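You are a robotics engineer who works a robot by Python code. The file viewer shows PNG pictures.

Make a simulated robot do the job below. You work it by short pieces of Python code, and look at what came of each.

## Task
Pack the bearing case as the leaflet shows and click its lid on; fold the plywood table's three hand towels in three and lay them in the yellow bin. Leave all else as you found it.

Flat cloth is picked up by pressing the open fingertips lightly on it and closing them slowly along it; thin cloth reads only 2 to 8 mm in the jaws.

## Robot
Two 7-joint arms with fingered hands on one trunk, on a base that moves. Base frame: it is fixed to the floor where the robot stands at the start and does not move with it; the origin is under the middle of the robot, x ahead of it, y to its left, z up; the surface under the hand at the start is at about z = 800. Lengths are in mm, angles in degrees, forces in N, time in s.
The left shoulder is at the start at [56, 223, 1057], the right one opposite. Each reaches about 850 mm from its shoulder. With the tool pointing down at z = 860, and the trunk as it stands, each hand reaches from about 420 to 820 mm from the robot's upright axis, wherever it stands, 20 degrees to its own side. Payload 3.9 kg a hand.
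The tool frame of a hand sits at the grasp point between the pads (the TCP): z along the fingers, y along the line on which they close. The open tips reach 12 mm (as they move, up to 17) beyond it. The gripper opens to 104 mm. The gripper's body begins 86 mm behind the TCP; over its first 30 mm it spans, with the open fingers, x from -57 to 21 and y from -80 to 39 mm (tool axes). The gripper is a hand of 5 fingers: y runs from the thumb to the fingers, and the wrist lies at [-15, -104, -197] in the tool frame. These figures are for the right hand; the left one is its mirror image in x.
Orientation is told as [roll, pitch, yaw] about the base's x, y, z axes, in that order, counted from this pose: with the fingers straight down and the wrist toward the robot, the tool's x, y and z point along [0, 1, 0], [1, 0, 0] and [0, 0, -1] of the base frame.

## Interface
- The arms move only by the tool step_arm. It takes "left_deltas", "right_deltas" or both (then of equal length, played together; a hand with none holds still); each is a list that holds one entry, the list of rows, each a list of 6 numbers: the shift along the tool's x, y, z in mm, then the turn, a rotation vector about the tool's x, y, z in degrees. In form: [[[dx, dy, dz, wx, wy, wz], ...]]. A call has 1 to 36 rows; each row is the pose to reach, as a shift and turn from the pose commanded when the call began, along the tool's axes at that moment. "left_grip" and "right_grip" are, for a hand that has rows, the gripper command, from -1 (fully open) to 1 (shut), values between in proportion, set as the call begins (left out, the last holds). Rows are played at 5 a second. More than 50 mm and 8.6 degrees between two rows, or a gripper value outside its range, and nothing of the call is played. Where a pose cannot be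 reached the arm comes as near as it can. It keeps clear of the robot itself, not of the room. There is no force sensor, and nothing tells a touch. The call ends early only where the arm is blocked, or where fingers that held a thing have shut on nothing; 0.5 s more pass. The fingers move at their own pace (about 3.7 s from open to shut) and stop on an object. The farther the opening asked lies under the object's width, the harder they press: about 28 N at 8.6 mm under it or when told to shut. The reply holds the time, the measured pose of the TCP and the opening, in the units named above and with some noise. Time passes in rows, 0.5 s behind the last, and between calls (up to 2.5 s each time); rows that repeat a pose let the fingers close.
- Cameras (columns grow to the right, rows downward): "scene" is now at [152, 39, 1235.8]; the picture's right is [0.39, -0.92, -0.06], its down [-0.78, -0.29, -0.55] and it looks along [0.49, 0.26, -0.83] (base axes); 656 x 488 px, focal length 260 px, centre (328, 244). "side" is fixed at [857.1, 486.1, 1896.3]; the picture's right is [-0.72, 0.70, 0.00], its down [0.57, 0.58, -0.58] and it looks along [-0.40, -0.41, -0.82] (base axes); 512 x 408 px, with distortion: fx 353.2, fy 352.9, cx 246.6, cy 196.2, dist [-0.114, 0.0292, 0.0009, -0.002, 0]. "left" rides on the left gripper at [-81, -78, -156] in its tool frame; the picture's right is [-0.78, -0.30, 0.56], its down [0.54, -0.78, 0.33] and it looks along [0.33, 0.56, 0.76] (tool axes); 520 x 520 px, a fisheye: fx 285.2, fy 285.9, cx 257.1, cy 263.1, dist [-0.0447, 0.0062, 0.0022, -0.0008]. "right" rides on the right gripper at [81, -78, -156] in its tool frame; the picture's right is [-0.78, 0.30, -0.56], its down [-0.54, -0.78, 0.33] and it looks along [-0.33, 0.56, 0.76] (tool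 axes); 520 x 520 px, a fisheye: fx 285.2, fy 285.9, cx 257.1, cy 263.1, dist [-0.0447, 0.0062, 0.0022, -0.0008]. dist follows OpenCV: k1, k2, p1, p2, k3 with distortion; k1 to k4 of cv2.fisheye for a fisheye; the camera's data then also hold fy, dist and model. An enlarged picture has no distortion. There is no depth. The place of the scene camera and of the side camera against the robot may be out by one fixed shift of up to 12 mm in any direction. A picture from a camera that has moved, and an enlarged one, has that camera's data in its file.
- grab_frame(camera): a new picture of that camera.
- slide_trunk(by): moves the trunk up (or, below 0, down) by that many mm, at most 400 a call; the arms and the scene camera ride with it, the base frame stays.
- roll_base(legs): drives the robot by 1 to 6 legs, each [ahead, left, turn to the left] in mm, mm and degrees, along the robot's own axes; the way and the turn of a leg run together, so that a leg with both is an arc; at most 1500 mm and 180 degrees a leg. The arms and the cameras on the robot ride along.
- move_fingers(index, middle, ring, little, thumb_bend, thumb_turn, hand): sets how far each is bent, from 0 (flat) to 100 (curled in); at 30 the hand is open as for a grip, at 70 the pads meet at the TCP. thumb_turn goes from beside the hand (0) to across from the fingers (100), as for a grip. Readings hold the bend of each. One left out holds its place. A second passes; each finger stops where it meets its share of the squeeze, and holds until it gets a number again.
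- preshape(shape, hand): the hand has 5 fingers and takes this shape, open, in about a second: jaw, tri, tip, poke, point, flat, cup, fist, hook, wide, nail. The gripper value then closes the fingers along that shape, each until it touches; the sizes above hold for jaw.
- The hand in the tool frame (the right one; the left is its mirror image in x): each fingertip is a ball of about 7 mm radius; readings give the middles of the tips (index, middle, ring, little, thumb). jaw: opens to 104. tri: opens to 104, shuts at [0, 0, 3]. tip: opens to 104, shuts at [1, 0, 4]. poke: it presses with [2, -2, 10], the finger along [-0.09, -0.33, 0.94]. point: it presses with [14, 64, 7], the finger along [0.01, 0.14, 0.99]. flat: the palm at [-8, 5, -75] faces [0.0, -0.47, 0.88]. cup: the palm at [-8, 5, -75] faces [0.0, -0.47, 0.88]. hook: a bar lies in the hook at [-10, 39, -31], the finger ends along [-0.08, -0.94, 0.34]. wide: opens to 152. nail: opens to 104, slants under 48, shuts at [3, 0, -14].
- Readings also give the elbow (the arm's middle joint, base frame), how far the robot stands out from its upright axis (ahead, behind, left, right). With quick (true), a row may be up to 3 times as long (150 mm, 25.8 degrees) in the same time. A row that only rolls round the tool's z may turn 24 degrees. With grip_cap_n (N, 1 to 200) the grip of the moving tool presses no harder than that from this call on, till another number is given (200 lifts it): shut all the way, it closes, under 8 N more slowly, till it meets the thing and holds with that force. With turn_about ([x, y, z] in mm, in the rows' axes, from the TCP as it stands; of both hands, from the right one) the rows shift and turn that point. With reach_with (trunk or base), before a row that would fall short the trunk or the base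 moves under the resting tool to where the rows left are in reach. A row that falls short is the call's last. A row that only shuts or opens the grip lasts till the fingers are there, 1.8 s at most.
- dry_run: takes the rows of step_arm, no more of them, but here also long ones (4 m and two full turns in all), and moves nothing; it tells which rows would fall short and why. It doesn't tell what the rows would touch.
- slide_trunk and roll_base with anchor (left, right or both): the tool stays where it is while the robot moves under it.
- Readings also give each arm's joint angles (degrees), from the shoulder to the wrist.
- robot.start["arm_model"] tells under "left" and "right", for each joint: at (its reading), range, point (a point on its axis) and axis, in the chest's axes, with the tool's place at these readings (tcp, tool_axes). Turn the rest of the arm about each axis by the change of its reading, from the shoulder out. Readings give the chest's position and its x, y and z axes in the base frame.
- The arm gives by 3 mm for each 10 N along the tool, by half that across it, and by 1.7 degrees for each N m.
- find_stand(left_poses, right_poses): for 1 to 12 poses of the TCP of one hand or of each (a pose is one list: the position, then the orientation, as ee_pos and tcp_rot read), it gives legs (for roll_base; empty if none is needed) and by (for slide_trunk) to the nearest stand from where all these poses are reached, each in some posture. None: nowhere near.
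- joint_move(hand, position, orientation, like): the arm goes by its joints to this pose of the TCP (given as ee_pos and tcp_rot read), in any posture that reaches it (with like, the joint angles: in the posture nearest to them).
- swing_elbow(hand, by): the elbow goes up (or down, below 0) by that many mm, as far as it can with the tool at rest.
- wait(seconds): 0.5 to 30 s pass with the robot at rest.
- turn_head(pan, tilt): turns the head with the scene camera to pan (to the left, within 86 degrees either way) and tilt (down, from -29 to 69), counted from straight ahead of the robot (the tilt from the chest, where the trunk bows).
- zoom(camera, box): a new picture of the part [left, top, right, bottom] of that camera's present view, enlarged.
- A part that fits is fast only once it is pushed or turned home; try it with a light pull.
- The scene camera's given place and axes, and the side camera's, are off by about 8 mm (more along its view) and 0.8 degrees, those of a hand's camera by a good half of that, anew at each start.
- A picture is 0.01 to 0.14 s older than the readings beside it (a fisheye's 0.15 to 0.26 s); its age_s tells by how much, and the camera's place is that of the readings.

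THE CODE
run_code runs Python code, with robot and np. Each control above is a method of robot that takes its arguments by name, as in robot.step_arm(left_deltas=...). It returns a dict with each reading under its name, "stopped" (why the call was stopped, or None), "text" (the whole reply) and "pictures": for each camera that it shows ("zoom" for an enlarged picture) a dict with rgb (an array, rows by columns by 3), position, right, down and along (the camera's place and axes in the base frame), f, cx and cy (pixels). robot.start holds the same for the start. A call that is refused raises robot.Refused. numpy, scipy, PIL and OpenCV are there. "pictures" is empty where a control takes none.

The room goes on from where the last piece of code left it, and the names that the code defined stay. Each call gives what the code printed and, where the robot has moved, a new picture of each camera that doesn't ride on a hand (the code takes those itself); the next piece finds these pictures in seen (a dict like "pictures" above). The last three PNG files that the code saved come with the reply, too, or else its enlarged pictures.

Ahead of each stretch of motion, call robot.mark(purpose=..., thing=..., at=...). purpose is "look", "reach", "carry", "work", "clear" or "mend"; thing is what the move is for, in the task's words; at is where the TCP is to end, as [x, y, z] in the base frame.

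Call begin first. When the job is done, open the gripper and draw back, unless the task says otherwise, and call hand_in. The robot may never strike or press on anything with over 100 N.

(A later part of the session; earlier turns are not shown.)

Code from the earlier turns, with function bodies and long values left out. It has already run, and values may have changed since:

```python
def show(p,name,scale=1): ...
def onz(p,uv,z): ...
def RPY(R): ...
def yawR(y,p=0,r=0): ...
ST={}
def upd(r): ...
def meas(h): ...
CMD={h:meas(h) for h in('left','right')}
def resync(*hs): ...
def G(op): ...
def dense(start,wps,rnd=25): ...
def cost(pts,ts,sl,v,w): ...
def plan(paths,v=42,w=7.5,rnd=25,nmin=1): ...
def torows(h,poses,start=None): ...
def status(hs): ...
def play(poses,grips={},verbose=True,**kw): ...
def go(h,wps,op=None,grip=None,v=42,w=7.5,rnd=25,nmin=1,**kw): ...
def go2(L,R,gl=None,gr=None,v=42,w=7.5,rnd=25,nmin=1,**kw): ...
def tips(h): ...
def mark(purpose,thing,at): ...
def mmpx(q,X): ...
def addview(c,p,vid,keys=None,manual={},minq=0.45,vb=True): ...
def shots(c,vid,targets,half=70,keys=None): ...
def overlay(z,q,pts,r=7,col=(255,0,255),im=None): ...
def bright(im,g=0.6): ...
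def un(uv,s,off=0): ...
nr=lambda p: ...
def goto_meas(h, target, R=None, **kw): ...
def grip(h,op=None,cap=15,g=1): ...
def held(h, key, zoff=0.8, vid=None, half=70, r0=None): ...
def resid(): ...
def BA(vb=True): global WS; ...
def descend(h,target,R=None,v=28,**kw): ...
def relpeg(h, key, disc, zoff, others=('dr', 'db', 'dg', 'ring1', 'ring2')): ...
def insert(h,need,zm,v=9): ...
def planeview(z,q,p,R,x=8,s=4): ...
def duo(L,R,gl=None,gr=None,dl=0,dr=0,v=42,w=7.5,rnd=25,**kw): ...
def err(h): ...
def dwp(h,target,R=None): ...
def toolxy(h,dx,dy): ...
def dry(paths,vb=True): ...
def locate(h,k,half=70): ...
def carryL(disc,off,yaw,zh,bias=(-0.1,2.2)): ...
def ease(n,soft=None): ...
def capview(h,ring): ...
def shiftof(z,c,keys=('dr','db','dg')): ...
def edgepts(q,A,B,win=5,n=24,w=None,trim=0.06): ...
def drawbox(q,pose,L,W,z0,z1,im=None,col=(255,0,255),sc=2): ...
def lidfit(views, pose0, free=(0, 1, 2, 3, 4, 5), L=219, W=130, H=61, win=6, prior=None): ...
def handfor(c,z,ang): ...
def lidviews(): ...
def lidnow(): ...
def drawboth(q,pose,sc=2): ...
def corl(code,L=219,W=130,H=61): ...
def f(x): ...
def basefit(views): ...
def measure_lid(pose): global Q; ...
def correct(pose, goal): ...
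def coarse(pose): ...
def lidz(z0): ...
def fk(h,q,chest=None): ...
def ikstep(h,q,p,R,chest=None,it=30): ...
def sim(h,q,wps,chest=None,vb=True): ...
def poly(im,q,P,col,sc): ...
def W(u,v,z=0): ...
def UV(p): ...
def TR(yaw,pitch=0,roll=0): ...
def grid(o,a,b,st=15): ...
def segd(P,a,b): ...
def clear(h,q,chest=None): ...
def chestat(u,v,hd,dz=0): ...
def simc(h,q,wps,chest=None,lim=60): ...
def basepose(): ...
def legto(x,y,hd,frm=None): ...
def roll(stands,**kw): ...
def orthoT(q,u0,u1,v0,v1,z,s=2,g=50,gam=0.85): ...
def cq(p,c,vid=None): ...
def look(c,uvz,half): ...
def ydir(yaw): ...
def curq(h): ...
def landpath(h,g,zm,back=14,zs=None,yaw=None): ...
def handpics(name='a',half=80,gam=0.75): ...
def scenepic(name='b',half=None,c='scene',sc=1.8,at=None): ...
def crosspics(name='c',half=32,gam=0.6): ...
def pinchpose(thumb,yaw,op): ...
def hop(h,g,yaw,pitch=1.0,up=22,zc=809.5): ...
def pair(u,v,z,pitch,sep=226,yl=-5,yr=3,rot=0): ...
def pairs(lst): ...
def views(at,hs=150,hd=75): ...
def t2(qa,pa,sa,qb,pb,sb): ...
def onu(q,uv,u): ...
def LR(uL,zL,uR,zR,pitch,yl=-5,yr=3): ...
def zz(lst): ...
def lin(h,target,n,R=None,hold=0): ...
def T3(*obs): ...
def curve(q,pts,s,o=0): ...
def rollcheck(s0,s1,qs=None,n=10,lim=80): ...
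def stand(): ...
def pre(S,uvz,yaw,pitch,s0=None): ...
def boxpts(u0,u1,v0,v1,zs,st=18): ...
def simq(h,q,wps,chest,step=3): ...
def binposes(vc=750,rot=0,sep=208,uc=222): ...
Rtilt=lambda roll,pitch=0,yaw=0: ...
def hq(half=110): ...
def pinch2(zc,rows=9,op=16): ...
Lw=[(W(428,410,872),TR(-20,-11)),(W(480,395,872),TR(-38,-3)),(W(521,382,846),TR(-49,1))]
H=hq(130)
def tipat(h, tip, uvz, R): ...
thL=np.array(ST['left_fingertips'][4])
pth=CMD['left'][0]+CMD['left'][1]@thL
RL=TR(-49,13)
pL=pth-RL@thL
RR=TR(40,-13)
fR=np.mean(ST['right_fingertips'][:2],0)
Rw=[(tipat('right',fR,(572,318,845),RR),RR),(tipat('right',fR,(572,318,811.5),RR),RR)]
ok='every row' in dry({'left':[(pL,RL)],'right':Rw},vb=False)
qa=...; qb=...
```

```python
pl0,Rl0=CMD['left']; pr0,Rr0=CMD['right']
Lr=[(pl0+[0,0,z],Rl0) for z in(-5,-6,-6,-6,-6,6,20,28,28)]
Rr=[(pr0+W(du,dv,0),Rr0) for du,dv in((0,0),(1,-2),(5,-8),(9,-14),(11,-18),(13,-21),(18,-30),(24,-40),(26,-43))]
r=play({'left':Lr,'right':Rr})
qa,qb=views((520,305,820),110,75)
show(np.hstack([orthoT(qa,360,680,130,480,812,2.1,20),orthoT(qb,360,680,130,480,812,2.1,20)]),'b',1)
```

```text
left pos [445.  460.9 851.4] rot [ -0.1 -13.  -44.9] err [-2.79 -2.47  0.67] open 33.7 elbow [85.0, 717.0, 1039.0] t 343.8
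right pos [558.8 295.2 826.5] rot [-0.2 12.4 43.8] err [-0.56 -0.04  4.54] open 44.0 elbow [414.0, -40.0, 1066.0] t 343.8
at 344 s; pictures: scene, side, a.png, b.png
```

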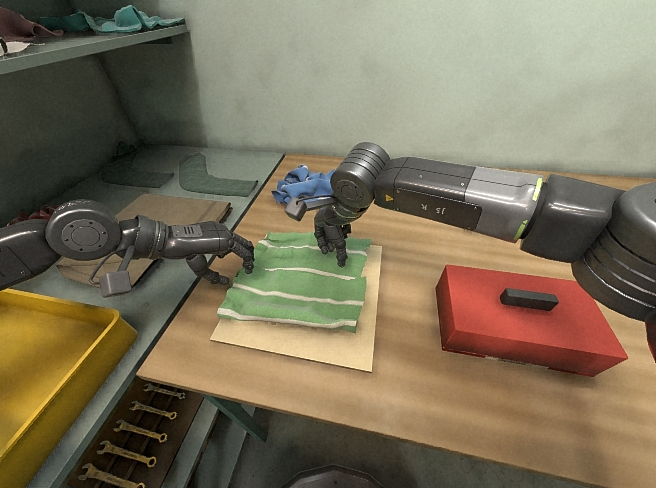

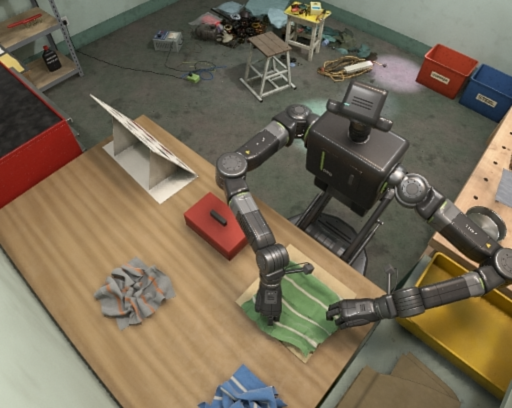

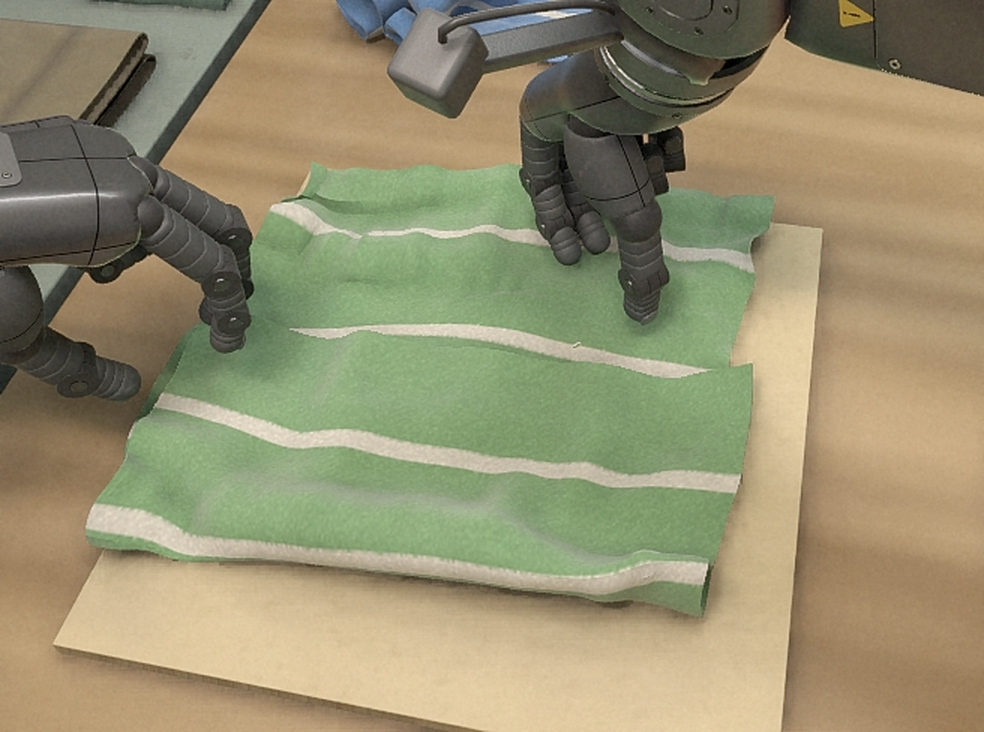

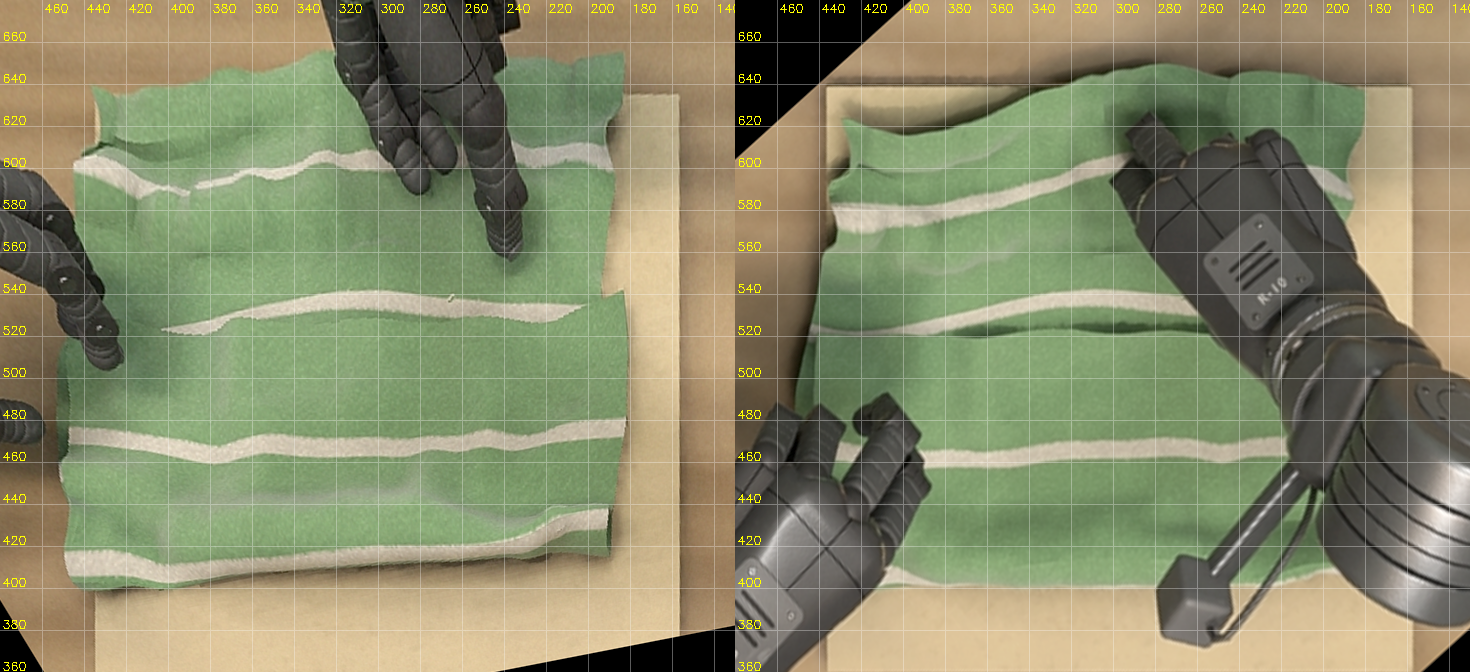

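```python
Lw=[(W(500,425,858),TR(-28,6)),(W(518,420,842),TR(-7,1.5))]
Rw=[(W(572,252,856),TR(35,-9)),(W(545,222,858),TR(18,-2)),(W(526,213,842),TR(9,1.5))]
mark('reach','green hand towel',W(520,316,814))
r=duo(Lw,Rw,gl=G(46),gr=G(46),dl=2,v=30,rnd=15)
H=hq(130); show(np.hstack([orthoT(H['left'],440,620,300,480,812,3.5,20),orthoT(H['right'],440,620,130,310,812,3.5,20)]),'c',1)
print(UV(meas('left')[0]).round(1),UV(meas('right')[0]).round(1))
```

```text
left pos [485.6 451.6 843.3] rot [-0.2 -1.6 -3. ] err [-2.63 -2.66  1.3 ] open 45.9 elbow [173.0, 694.0, 1003.0] t 346.4
right pos [509.4 247.2 845.4] rot [ 0.1 -1.7 13.1] err [-0.89 -1.08  3.4 ] open 45.5 elbow [411.0, -93.0, 1092.0] t 346.4
[515.2 417.5 843.3] [525.  212.  845.4]
at 346 s; pictures: scene, side, c.png
```

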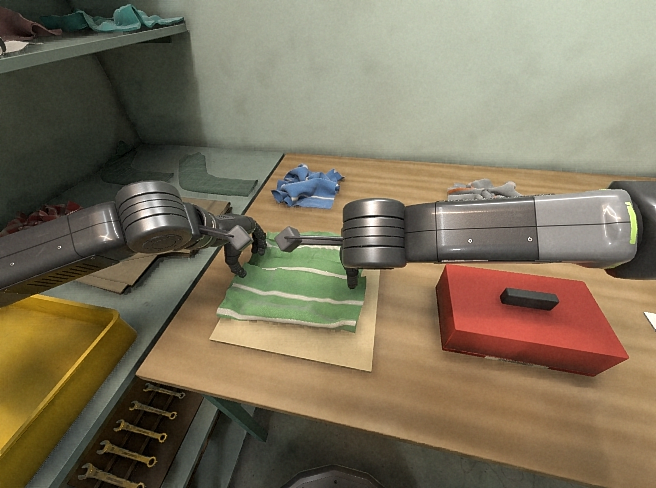

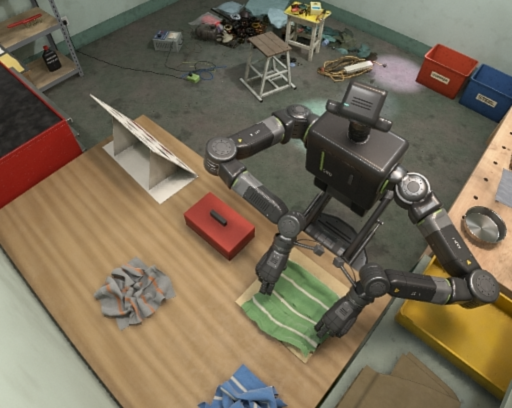

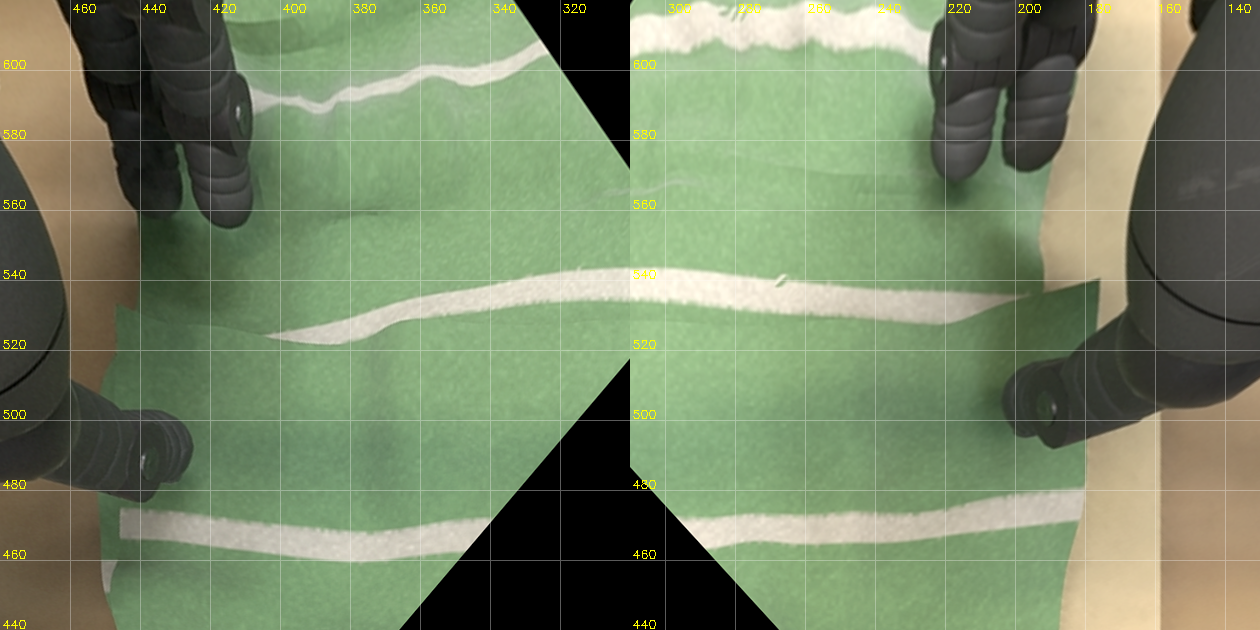

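```python
r=go2([(W(517,420,830),None),(W(517,420,814.5),None)],[(W(525,214,830),None),(W(525,214,812.5),None)],v=14,rnd=5)
r=pinch2(0)
mark('work','green hand towel',W(520,316,975))
r=go2([(W(518,420,875),None),(W(520,420,975),TR(-7,8))],[(W(523,214,873),None),(W(519,213,973),TR(9,8))],v=24,rnd=10)
qa,qb=views((520,316,900),115,70)
ql=robot.grab_frame(camera='left')['pictures']['left']; qr=robot.grab_frame(camera='right')['pictures']['right']
show(np.hstack([bright(ql['rgb'],0.75),bright(qr['rgb'],0.75)]),'c',1.5)
```

```text
left pos [484.9 451.5 821.7] rot [-0.2 -1.4 -3. ] err [-2.34 -2.69  7.2 ] open 46.6 elbow [171.0, 694.0, 995.0] t 348.1
right pos [507.8 249.3 821.5] rot [ 0.3 -1.4 13.1] err [-1.43  0.09  9.  ] open 46.2 elbow [413.0, -89.0, 1077.0] t 348.1
left pos [485.5 451.8 820.2] rot [-0.2 -1.9 -2.9] err [-1.74 -2.39  5.7 ] open 0.7 elbow [170.0, 694.0, 995.0] t 353.0
right pos [508.7 249.  819.6] rot [ 0.3 -2.  13.1] err [-0.53 -0.21  7.1 ] open 2.6 elbow [413.0, -89.0, 1076.0] t 353.0
[[-9.1, 6.0, 4.5], [5.9, 4.5, 3.0], [25.4, -4.1, -64.8], [37.5, -5.3, -71.2], [-1.7, -8.2, 1.8]] [[9.8, 5.7, 2.3], [-11.3, -3.4, -1.4], [-23.7, -3.9, -66.3], [-37.0, -6.1, -69.9], [-0.8, -2.8, 0.2]]
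left pos [487.4 451.8 976.9] rot [ 0.2 -8.  -3.4] err [-2.83 -2.6   1.9 ] open 0.0 elbow [187.0, 693.0, 1038.0] t 355.3
right pos [501.6 247.1 976.7] rot [ 0.1 -8.3 13.2] err [-1.71 -0.71  3.7 ] open 0.0 elbow [394.0, -102.0, 1163.0] t 355.3
at 356 s; pictures: scene, side, a.png, b.png, c.png
```

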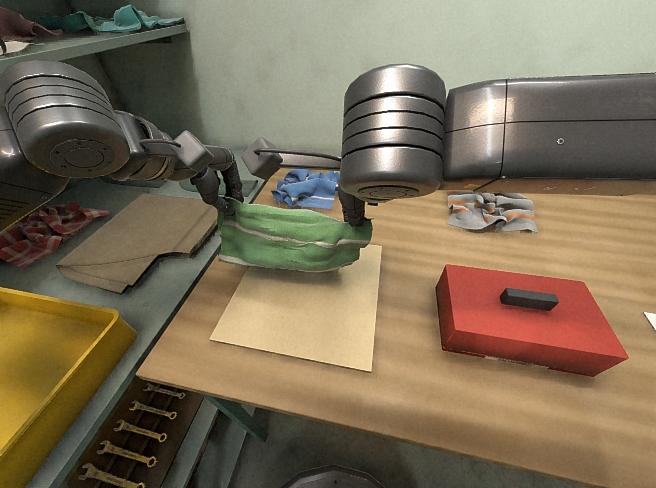

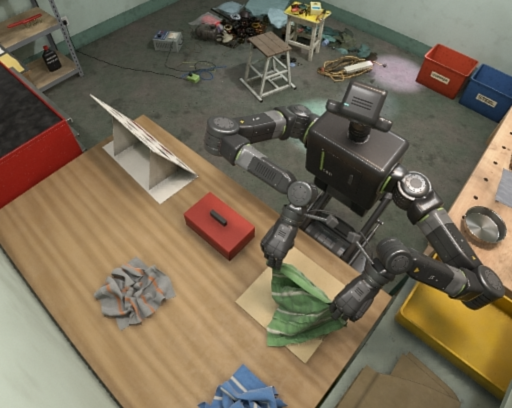

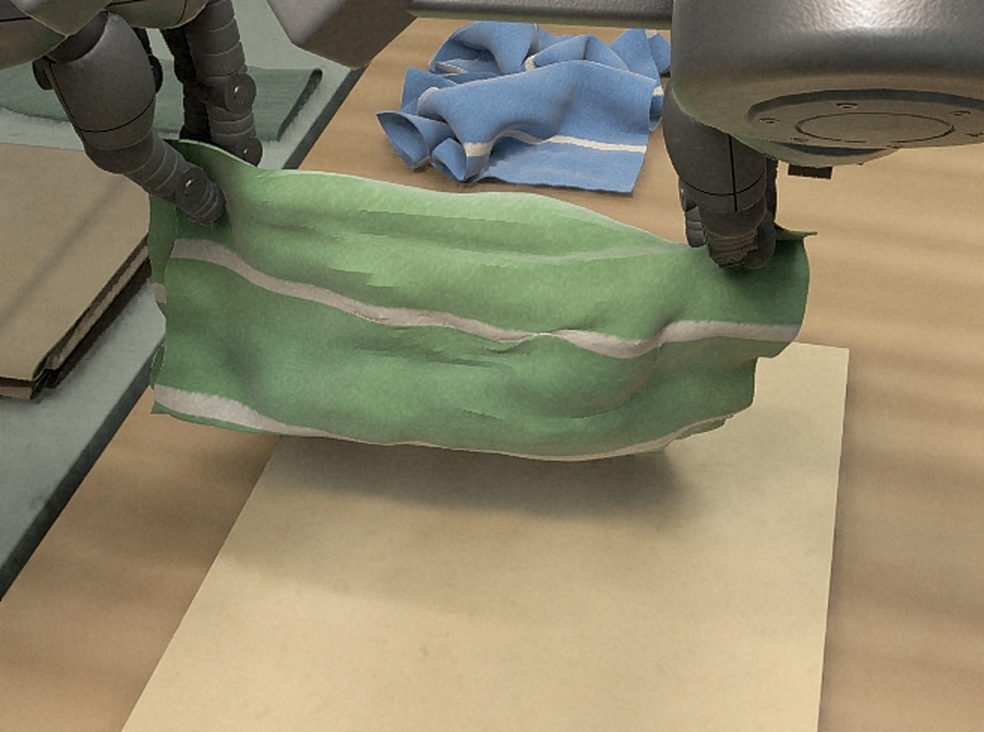

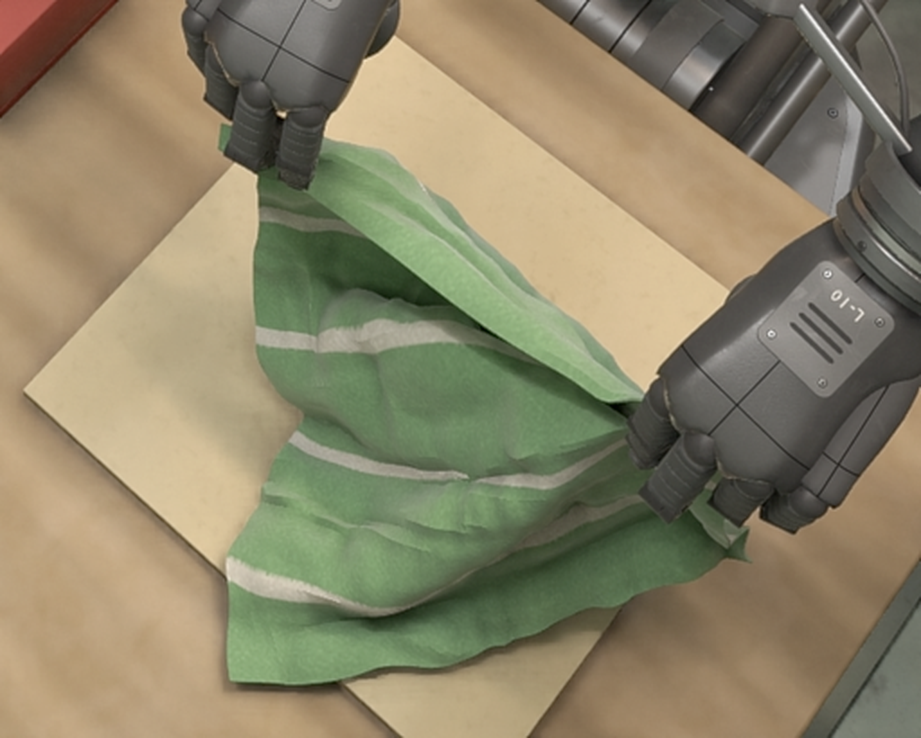

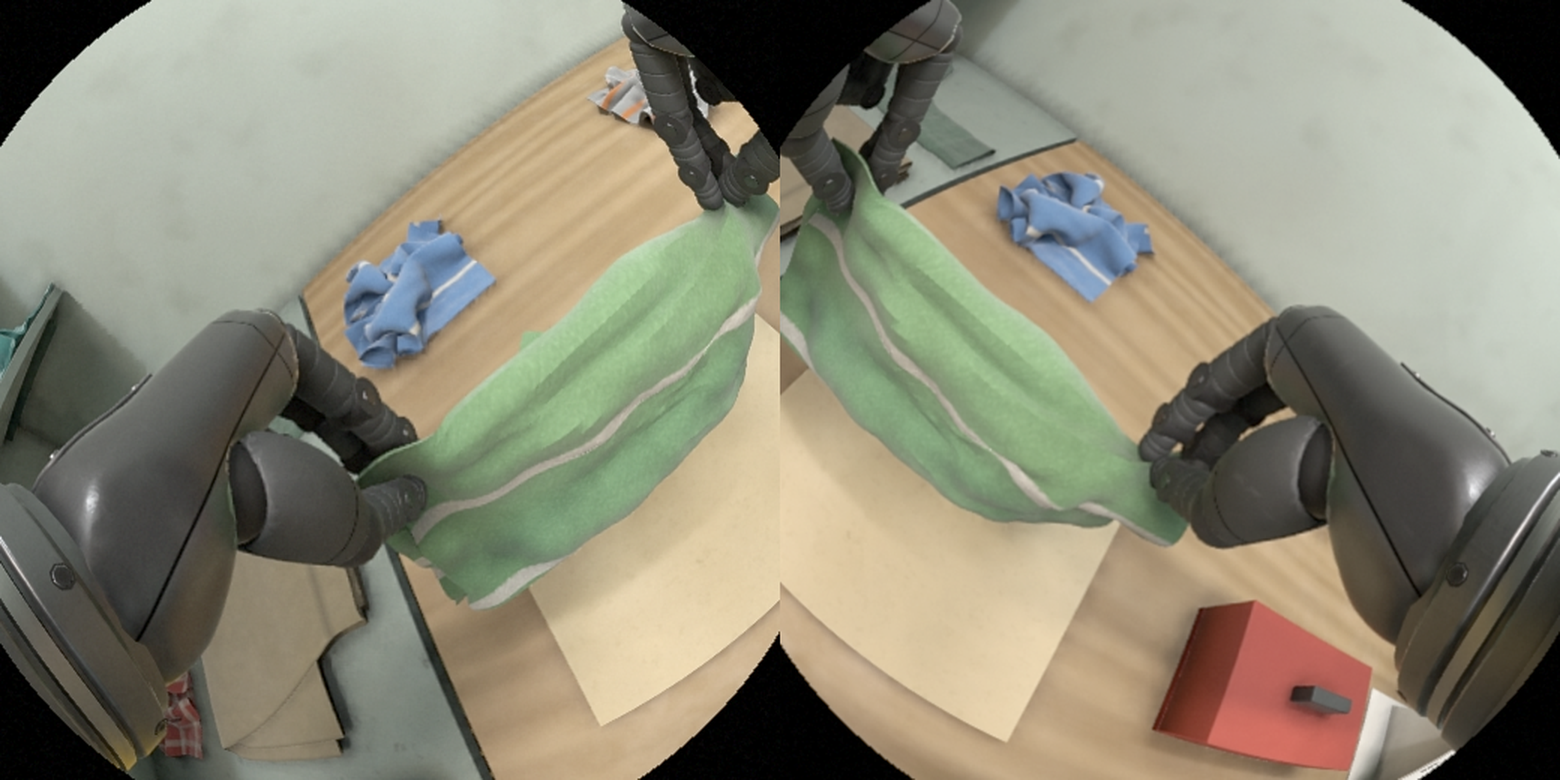

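```python
print(CMD)
print(stand())
qa,qb=views((520,310,880))
```

```text
{'left': (array([490.23, 454.4 , 975.  ]), array([[ 0.05,  0.99,  0.14],
       [ 1.  , -0.05, -0.01],
       [ 0.  ,  0.14, -0.99]])), 'right': (array([503.31, 247.81, 973.  ]), array([[-0.22,  0.97,  0.14],
       [ 0.97,  0.22,  0.03],
       [-0.  ,  0.14, -0.99]]))}
(np.float64(25.605072145969615), np.float64(160.93113521130613), np.float64(-0.6000000000000001))
at 356 s; pictures: a.png, b.png
```

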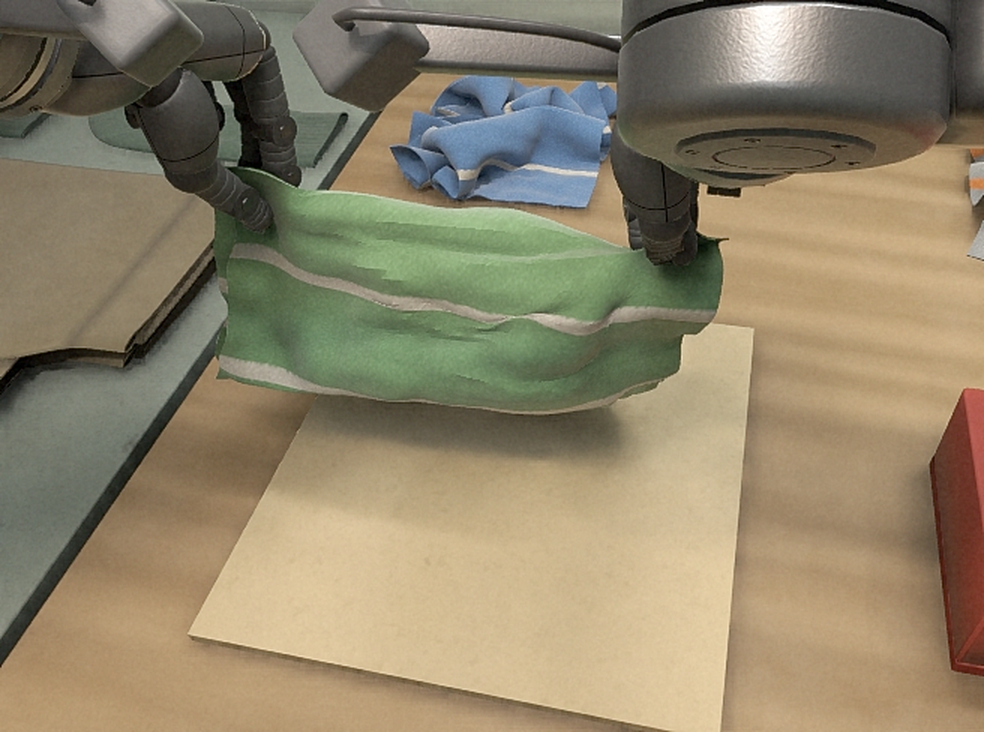

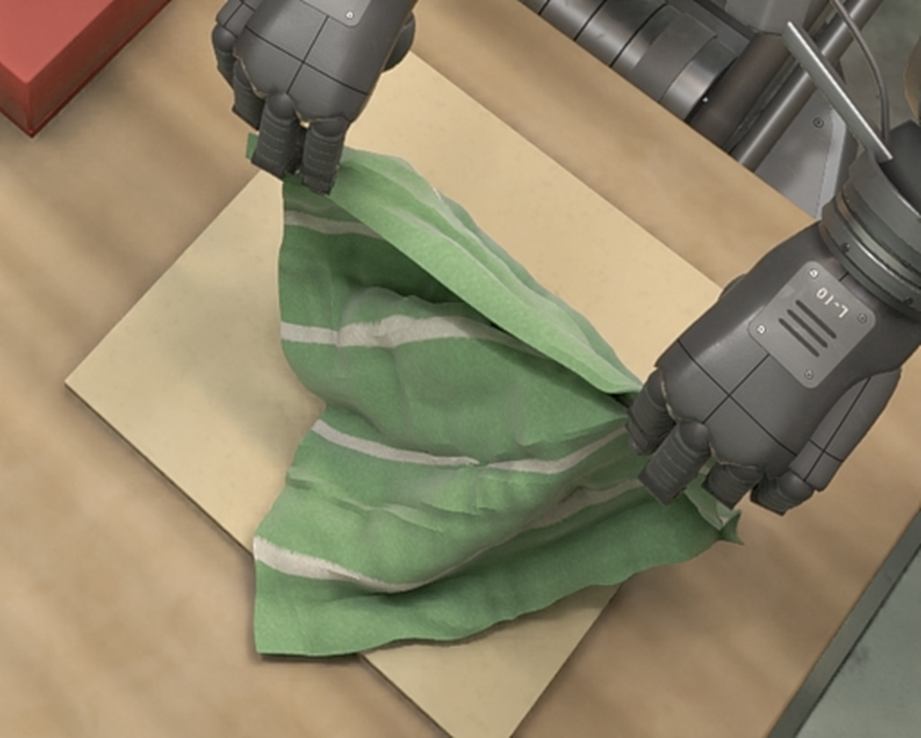

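```python
for nm,px in [('st3',(283,330)),('notch',(322,405)),('st2',(315,428)),('st1',(255,547)),('corner',(255,655)),('st2 mid',(480,462))]:
    print(nm,[np.round(UV(onz(qb,np.array(px)/1.8,z)),0) for z in (811,830,860)])
```

```text
st3 [array([539., 227., 811.]), array([545., 230., 830.]), array([555., 236., 860.])]
notch [array([556., 268., 811.]), array([562., 271., 830.]), array([571., 275., 860.])]
st2 [array([568., 273., 811.]), array([574., 276., 830.]), array([583., 280., 860.])]
st1 [array([636., 289., 811.]), array([640., 291., 830.]), array([647., 295., 860.])]
corner [array([675., 322., 811.]), array([679., 324., 830.]), array([684., 327., 860.])]
st2 mid [array([524., 348., 811.]), array([531., 349., 830.]), array([540., 351., 860.])]
at 356 s; pictures: none, as the robot has not moved
```

```python
Lp=[(W(497,448,925),TR(-7,4)),(W(497,468,880),TR(-7,6)),(W(498,480,850),TR(-7,8))]
Rp=[(W(436,256,932),TR(16,-4)),(W(492,282,872),TR(16,2)),(W(543,298,820),TR(16,8))]
print(dry({'left':Lp,'right':Rp},vb=False))
```

```text
every row is in reach
left fingertips at the last pose, as now bent (base frame): [[468.0, 502.0, 847.0], [464.0, 520.0, 849.0], [450.0, 536.0, 916.0], [449.0, 548.0, 921.0], [455.0, 510.0, 848.0]]
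right fingertips at the last pose, as now bent (base frame): [[525.0, 343.0, 820.0], [522.0, 323.0, 823.0], [517.0, 305.0, 887.0], [519.0, 293.0, 892.0], [519.0, 333.0, 823.0]]
at 356 s; pictures: scene, side
```

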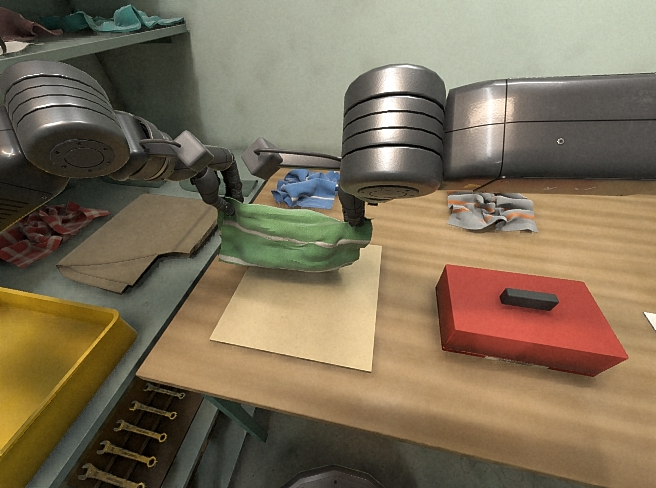

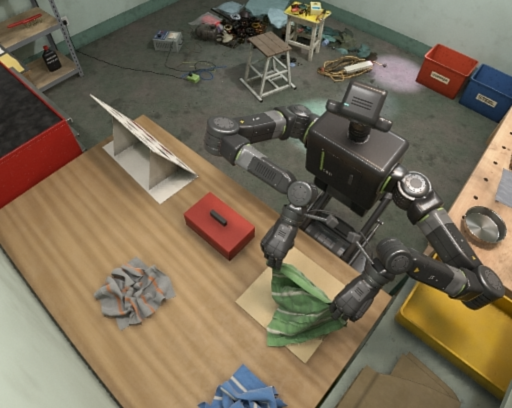

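```python
mark('mend','green towel',W(543,298,820))
a=plan({'left':Lp[:1],'right':Rp[:1]},v=35)
play(a)
qa,qb=views((520,330,860))
```

```text
left pos [462.8 478.4 926.1] rot [-0.2 -4.1 -3.2] err [-2.58 -2.37  1.1 ] open 0.0 elbow [141.0, 708.0, 1034.1] t 357.4
right pos [416.2 283.5 934.4] rot [ 0.   3.8 20. ] err [-1.38 -1.56  2.4 ] open 0.0 elbow [402.0, -59.0, 1148.0] t 357.4
at 357 s; pictures: scene, side, a.png, b.png
```

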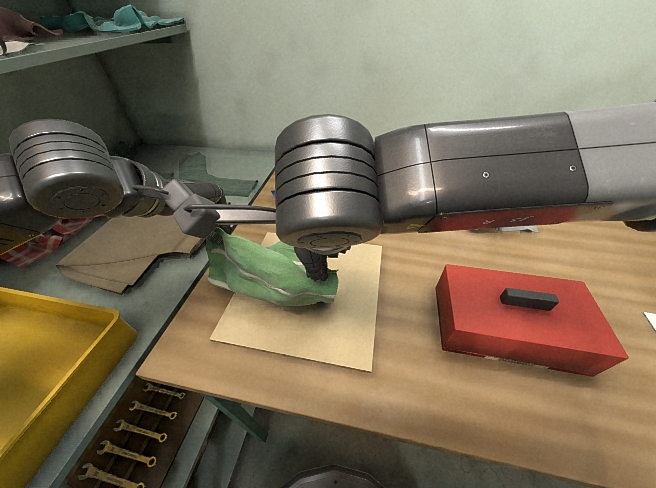

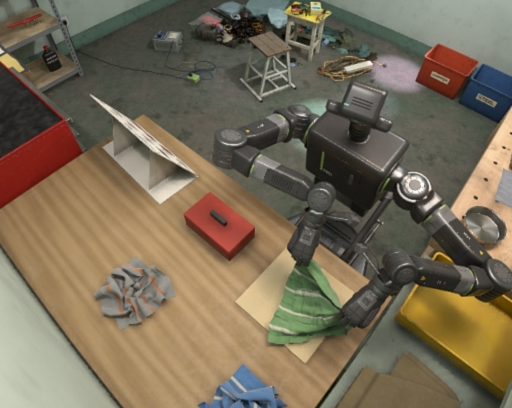

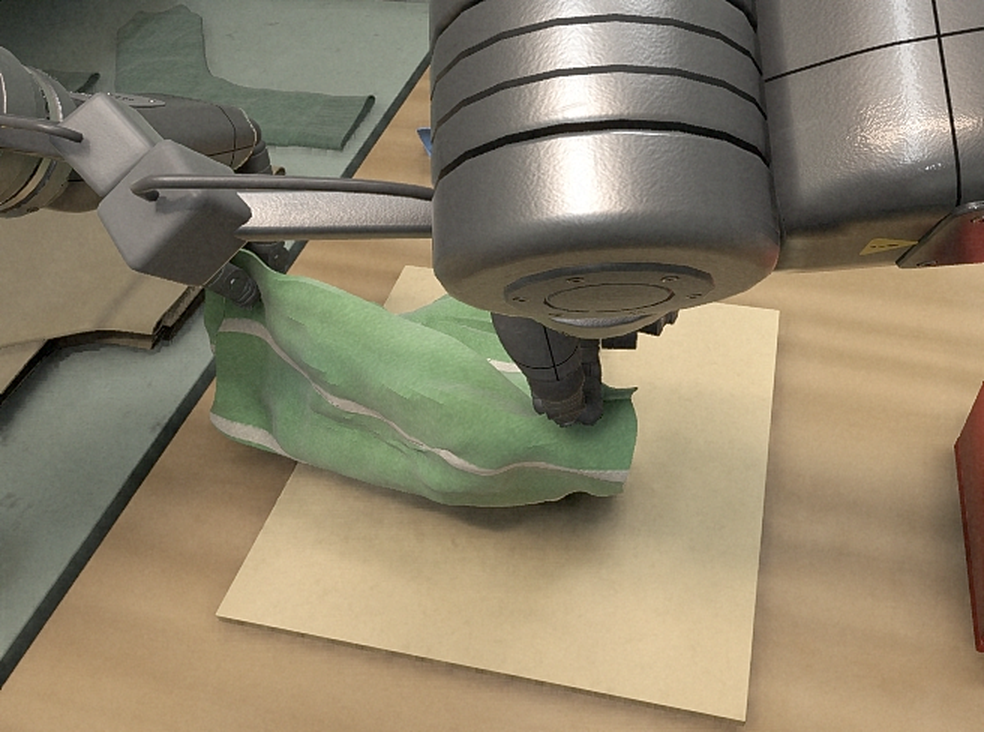

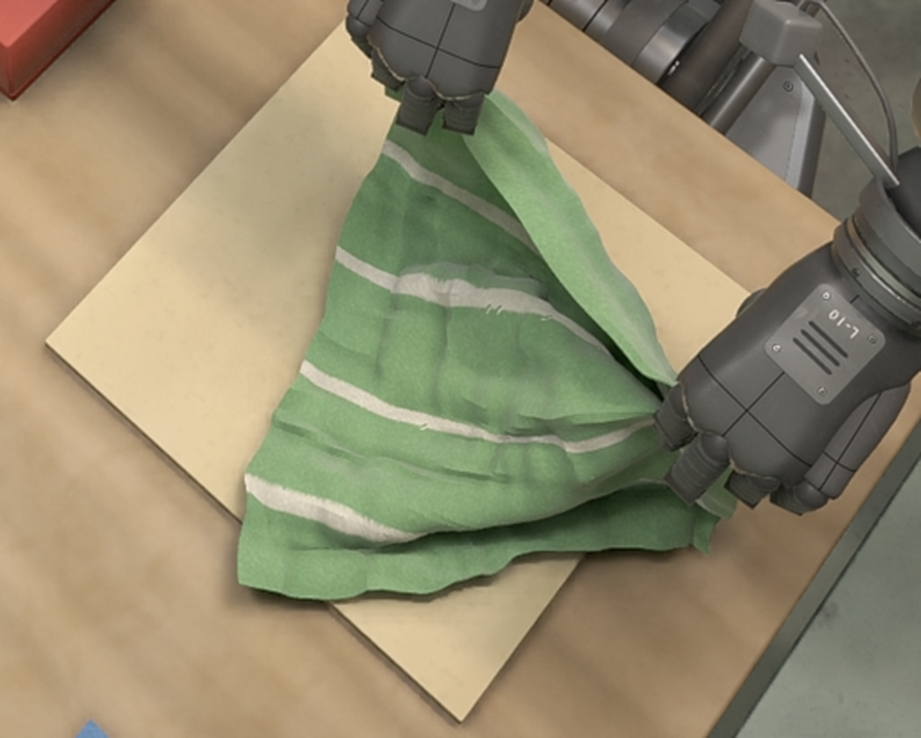

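```python
for nm,px in [('st4',(386,146)),('st3',(337,253)),('st2',(303,368)),('st1',(246,482)),('corner',(240,585)),('st2 a',(360,398)),('st2 b',(420,423))]:
    print(nm,[np.round(UV(onz(qb,np.array(px)/1.8,z)),0) for z in (811,830)])
print('board corners side',[np.round(UV(onz(qb,np.array(px)/1.8,809)),0) for px in [(47,344),(461,720)]])
print('board corners scene',[np.round(UV(onz(qa,np.array(px)/1.5,809)),0) for px in [(779,311),(404,266),(217,614),(745,718)]])
```

```text
st4 [array([425., 226., 811.]), array([433., 229., 830.])]
st3 [array([494., 244., 811.]), array([501., 248., 830.])]
st2 [array([556., 271., 811.]), array([562., 274., 830.])]
st1 [array([622., 286., 811.]), array([627., 289., 830.])]
corner [array([663., 317., 811.]), array([667., 319., 830.])]
st2 a [array([548., 303., 811.]), array([554., 306., 830.])]
st2 b [array([537., 335., 811.]), array([543., 337., 830.])]
board corners side [array([639., 160., 809.]), array([638., 436., 809.])]
board corners scene [array([637., 157., 809.]), array([637., 437., 809.]), array([359., 435., 809.]), array([360., 156., 809.])]
at 357 s; pictures: none, as the robot has not moved
```

```python
Lp=[(W(495,468,885),TR(-7,6)),(W(494,480,852),TR(-7,8))]
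Rp=[(W(485,280,875),TR(16,2)),(W(533,298,821),TR(16,8))]
go2(Lp,Rp,v=32)
qa,qb=views((520,330,830))
Q=hq(110); show(np.hstack([bright(Q['left']['rgb'],0.8),bright(Q['right']['rgb'],0.8)]),'c',1.3)
```

```text
left pos [457.9 510.2 853.2] rot [-0.1 -7.9 -3.1] err [-2.31 -2.29  1.2 ] open 0.0 elbow [88.0, 717.0, 1039.0] t 359.3
right pos [510.3 332.8 823.5] rot [ 0.  -8.3 20.1] err [-1.2  -0.76  2.5 ] open 0.0 elbow [413.0, -22.0, 1077.0] t 359.3
at 359 s; pictures: scene, side, a.png, b.png, c.png
```

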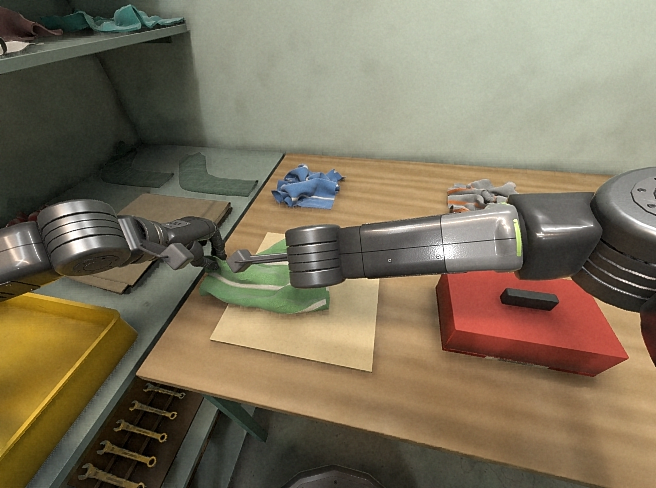

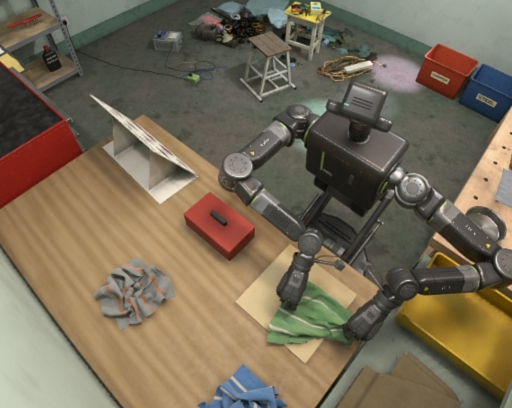

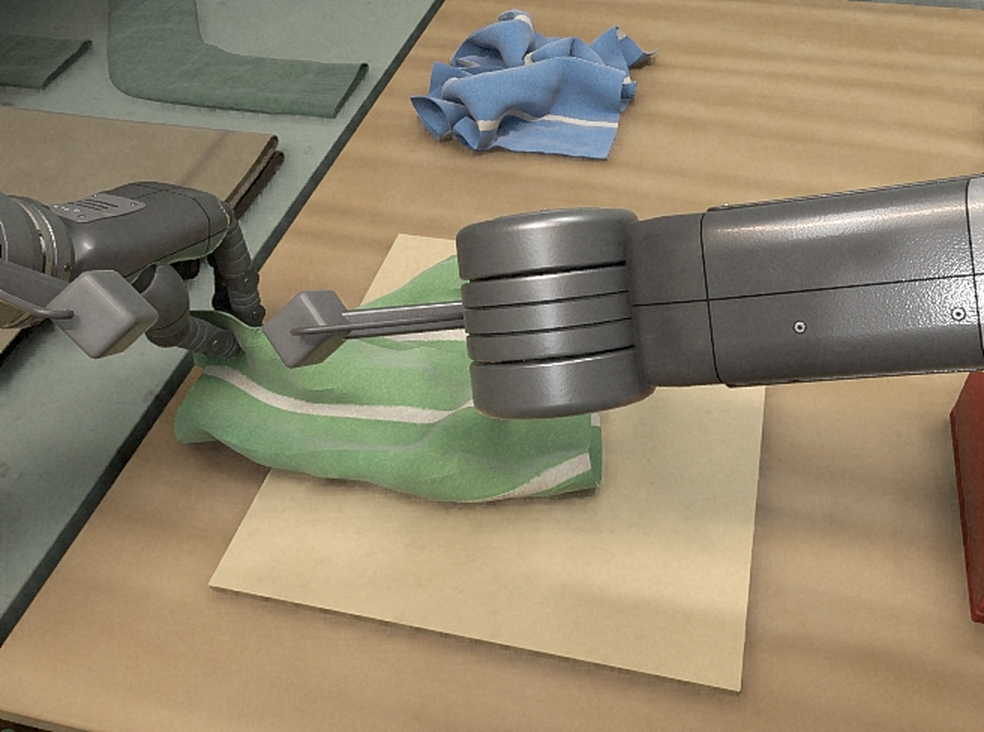

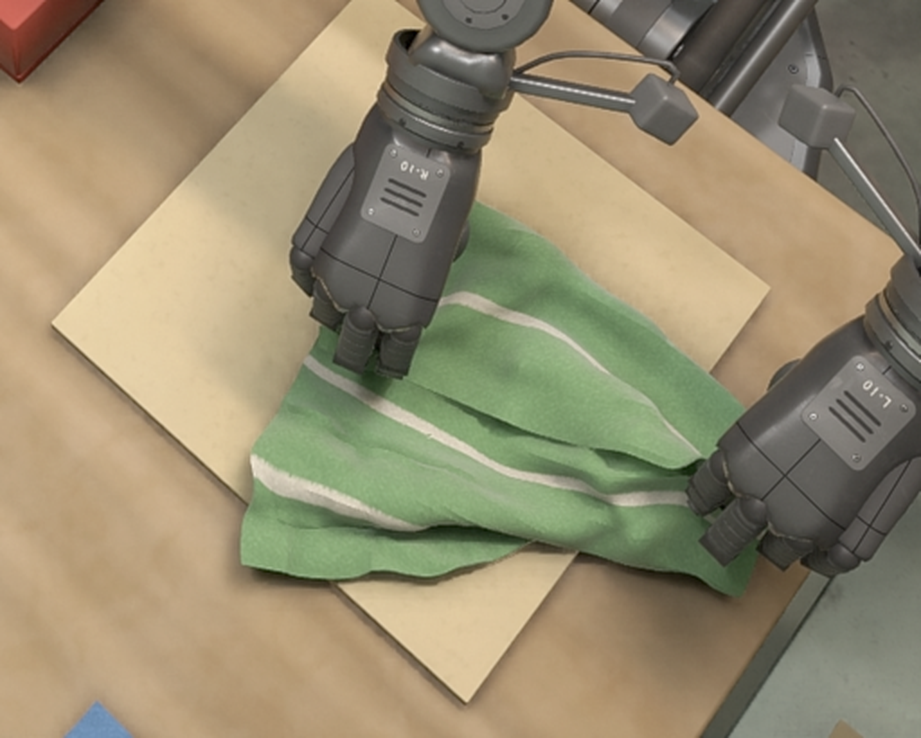

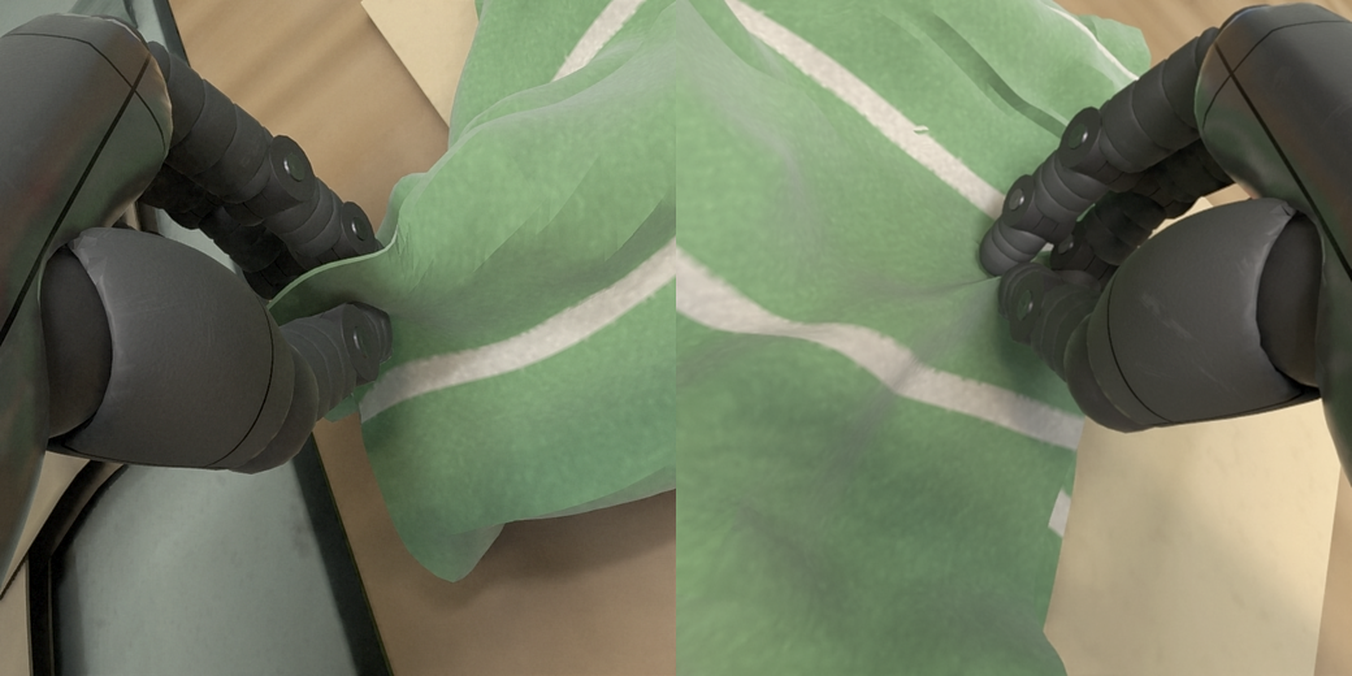

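```python
mark('mend','green towel',W(536,305,827))
play({'right':lin('right',W(533,298,825),2,R=TR(16,5),hold=5)+[(W(535,302,828),TR(16,3)),(W(536,305,828),TR(16,3))]},{'right':G(48)})
print(np.round([UV(t) for t in tips('right')],1) if np.ndim(tips('right'))==2 else tips('right'))
qa,qb=views((530,300,830),hs=100,hd=50)
Q=hq(110); show(bright(Q['right']['rgb'],0.8),'c',1.6)
```

```text
right pos [513.3 340.2 831.3] rot [ 0.2 -3.3 20.1] err [-0.71 -0.55  3.3 ] open 48.5 elbow [411.0, -14.0, 1082.0] t 361.5
[[562.6 321.8 829.8]
 [567.8 304.5 828.9]
 [533.  277.3 885.2]
 [534.6 265.2 892.8]
 [504.4 295.7 826. ]]
at 361 s; pictures: scene, side, a.png, b.png, c.png
```

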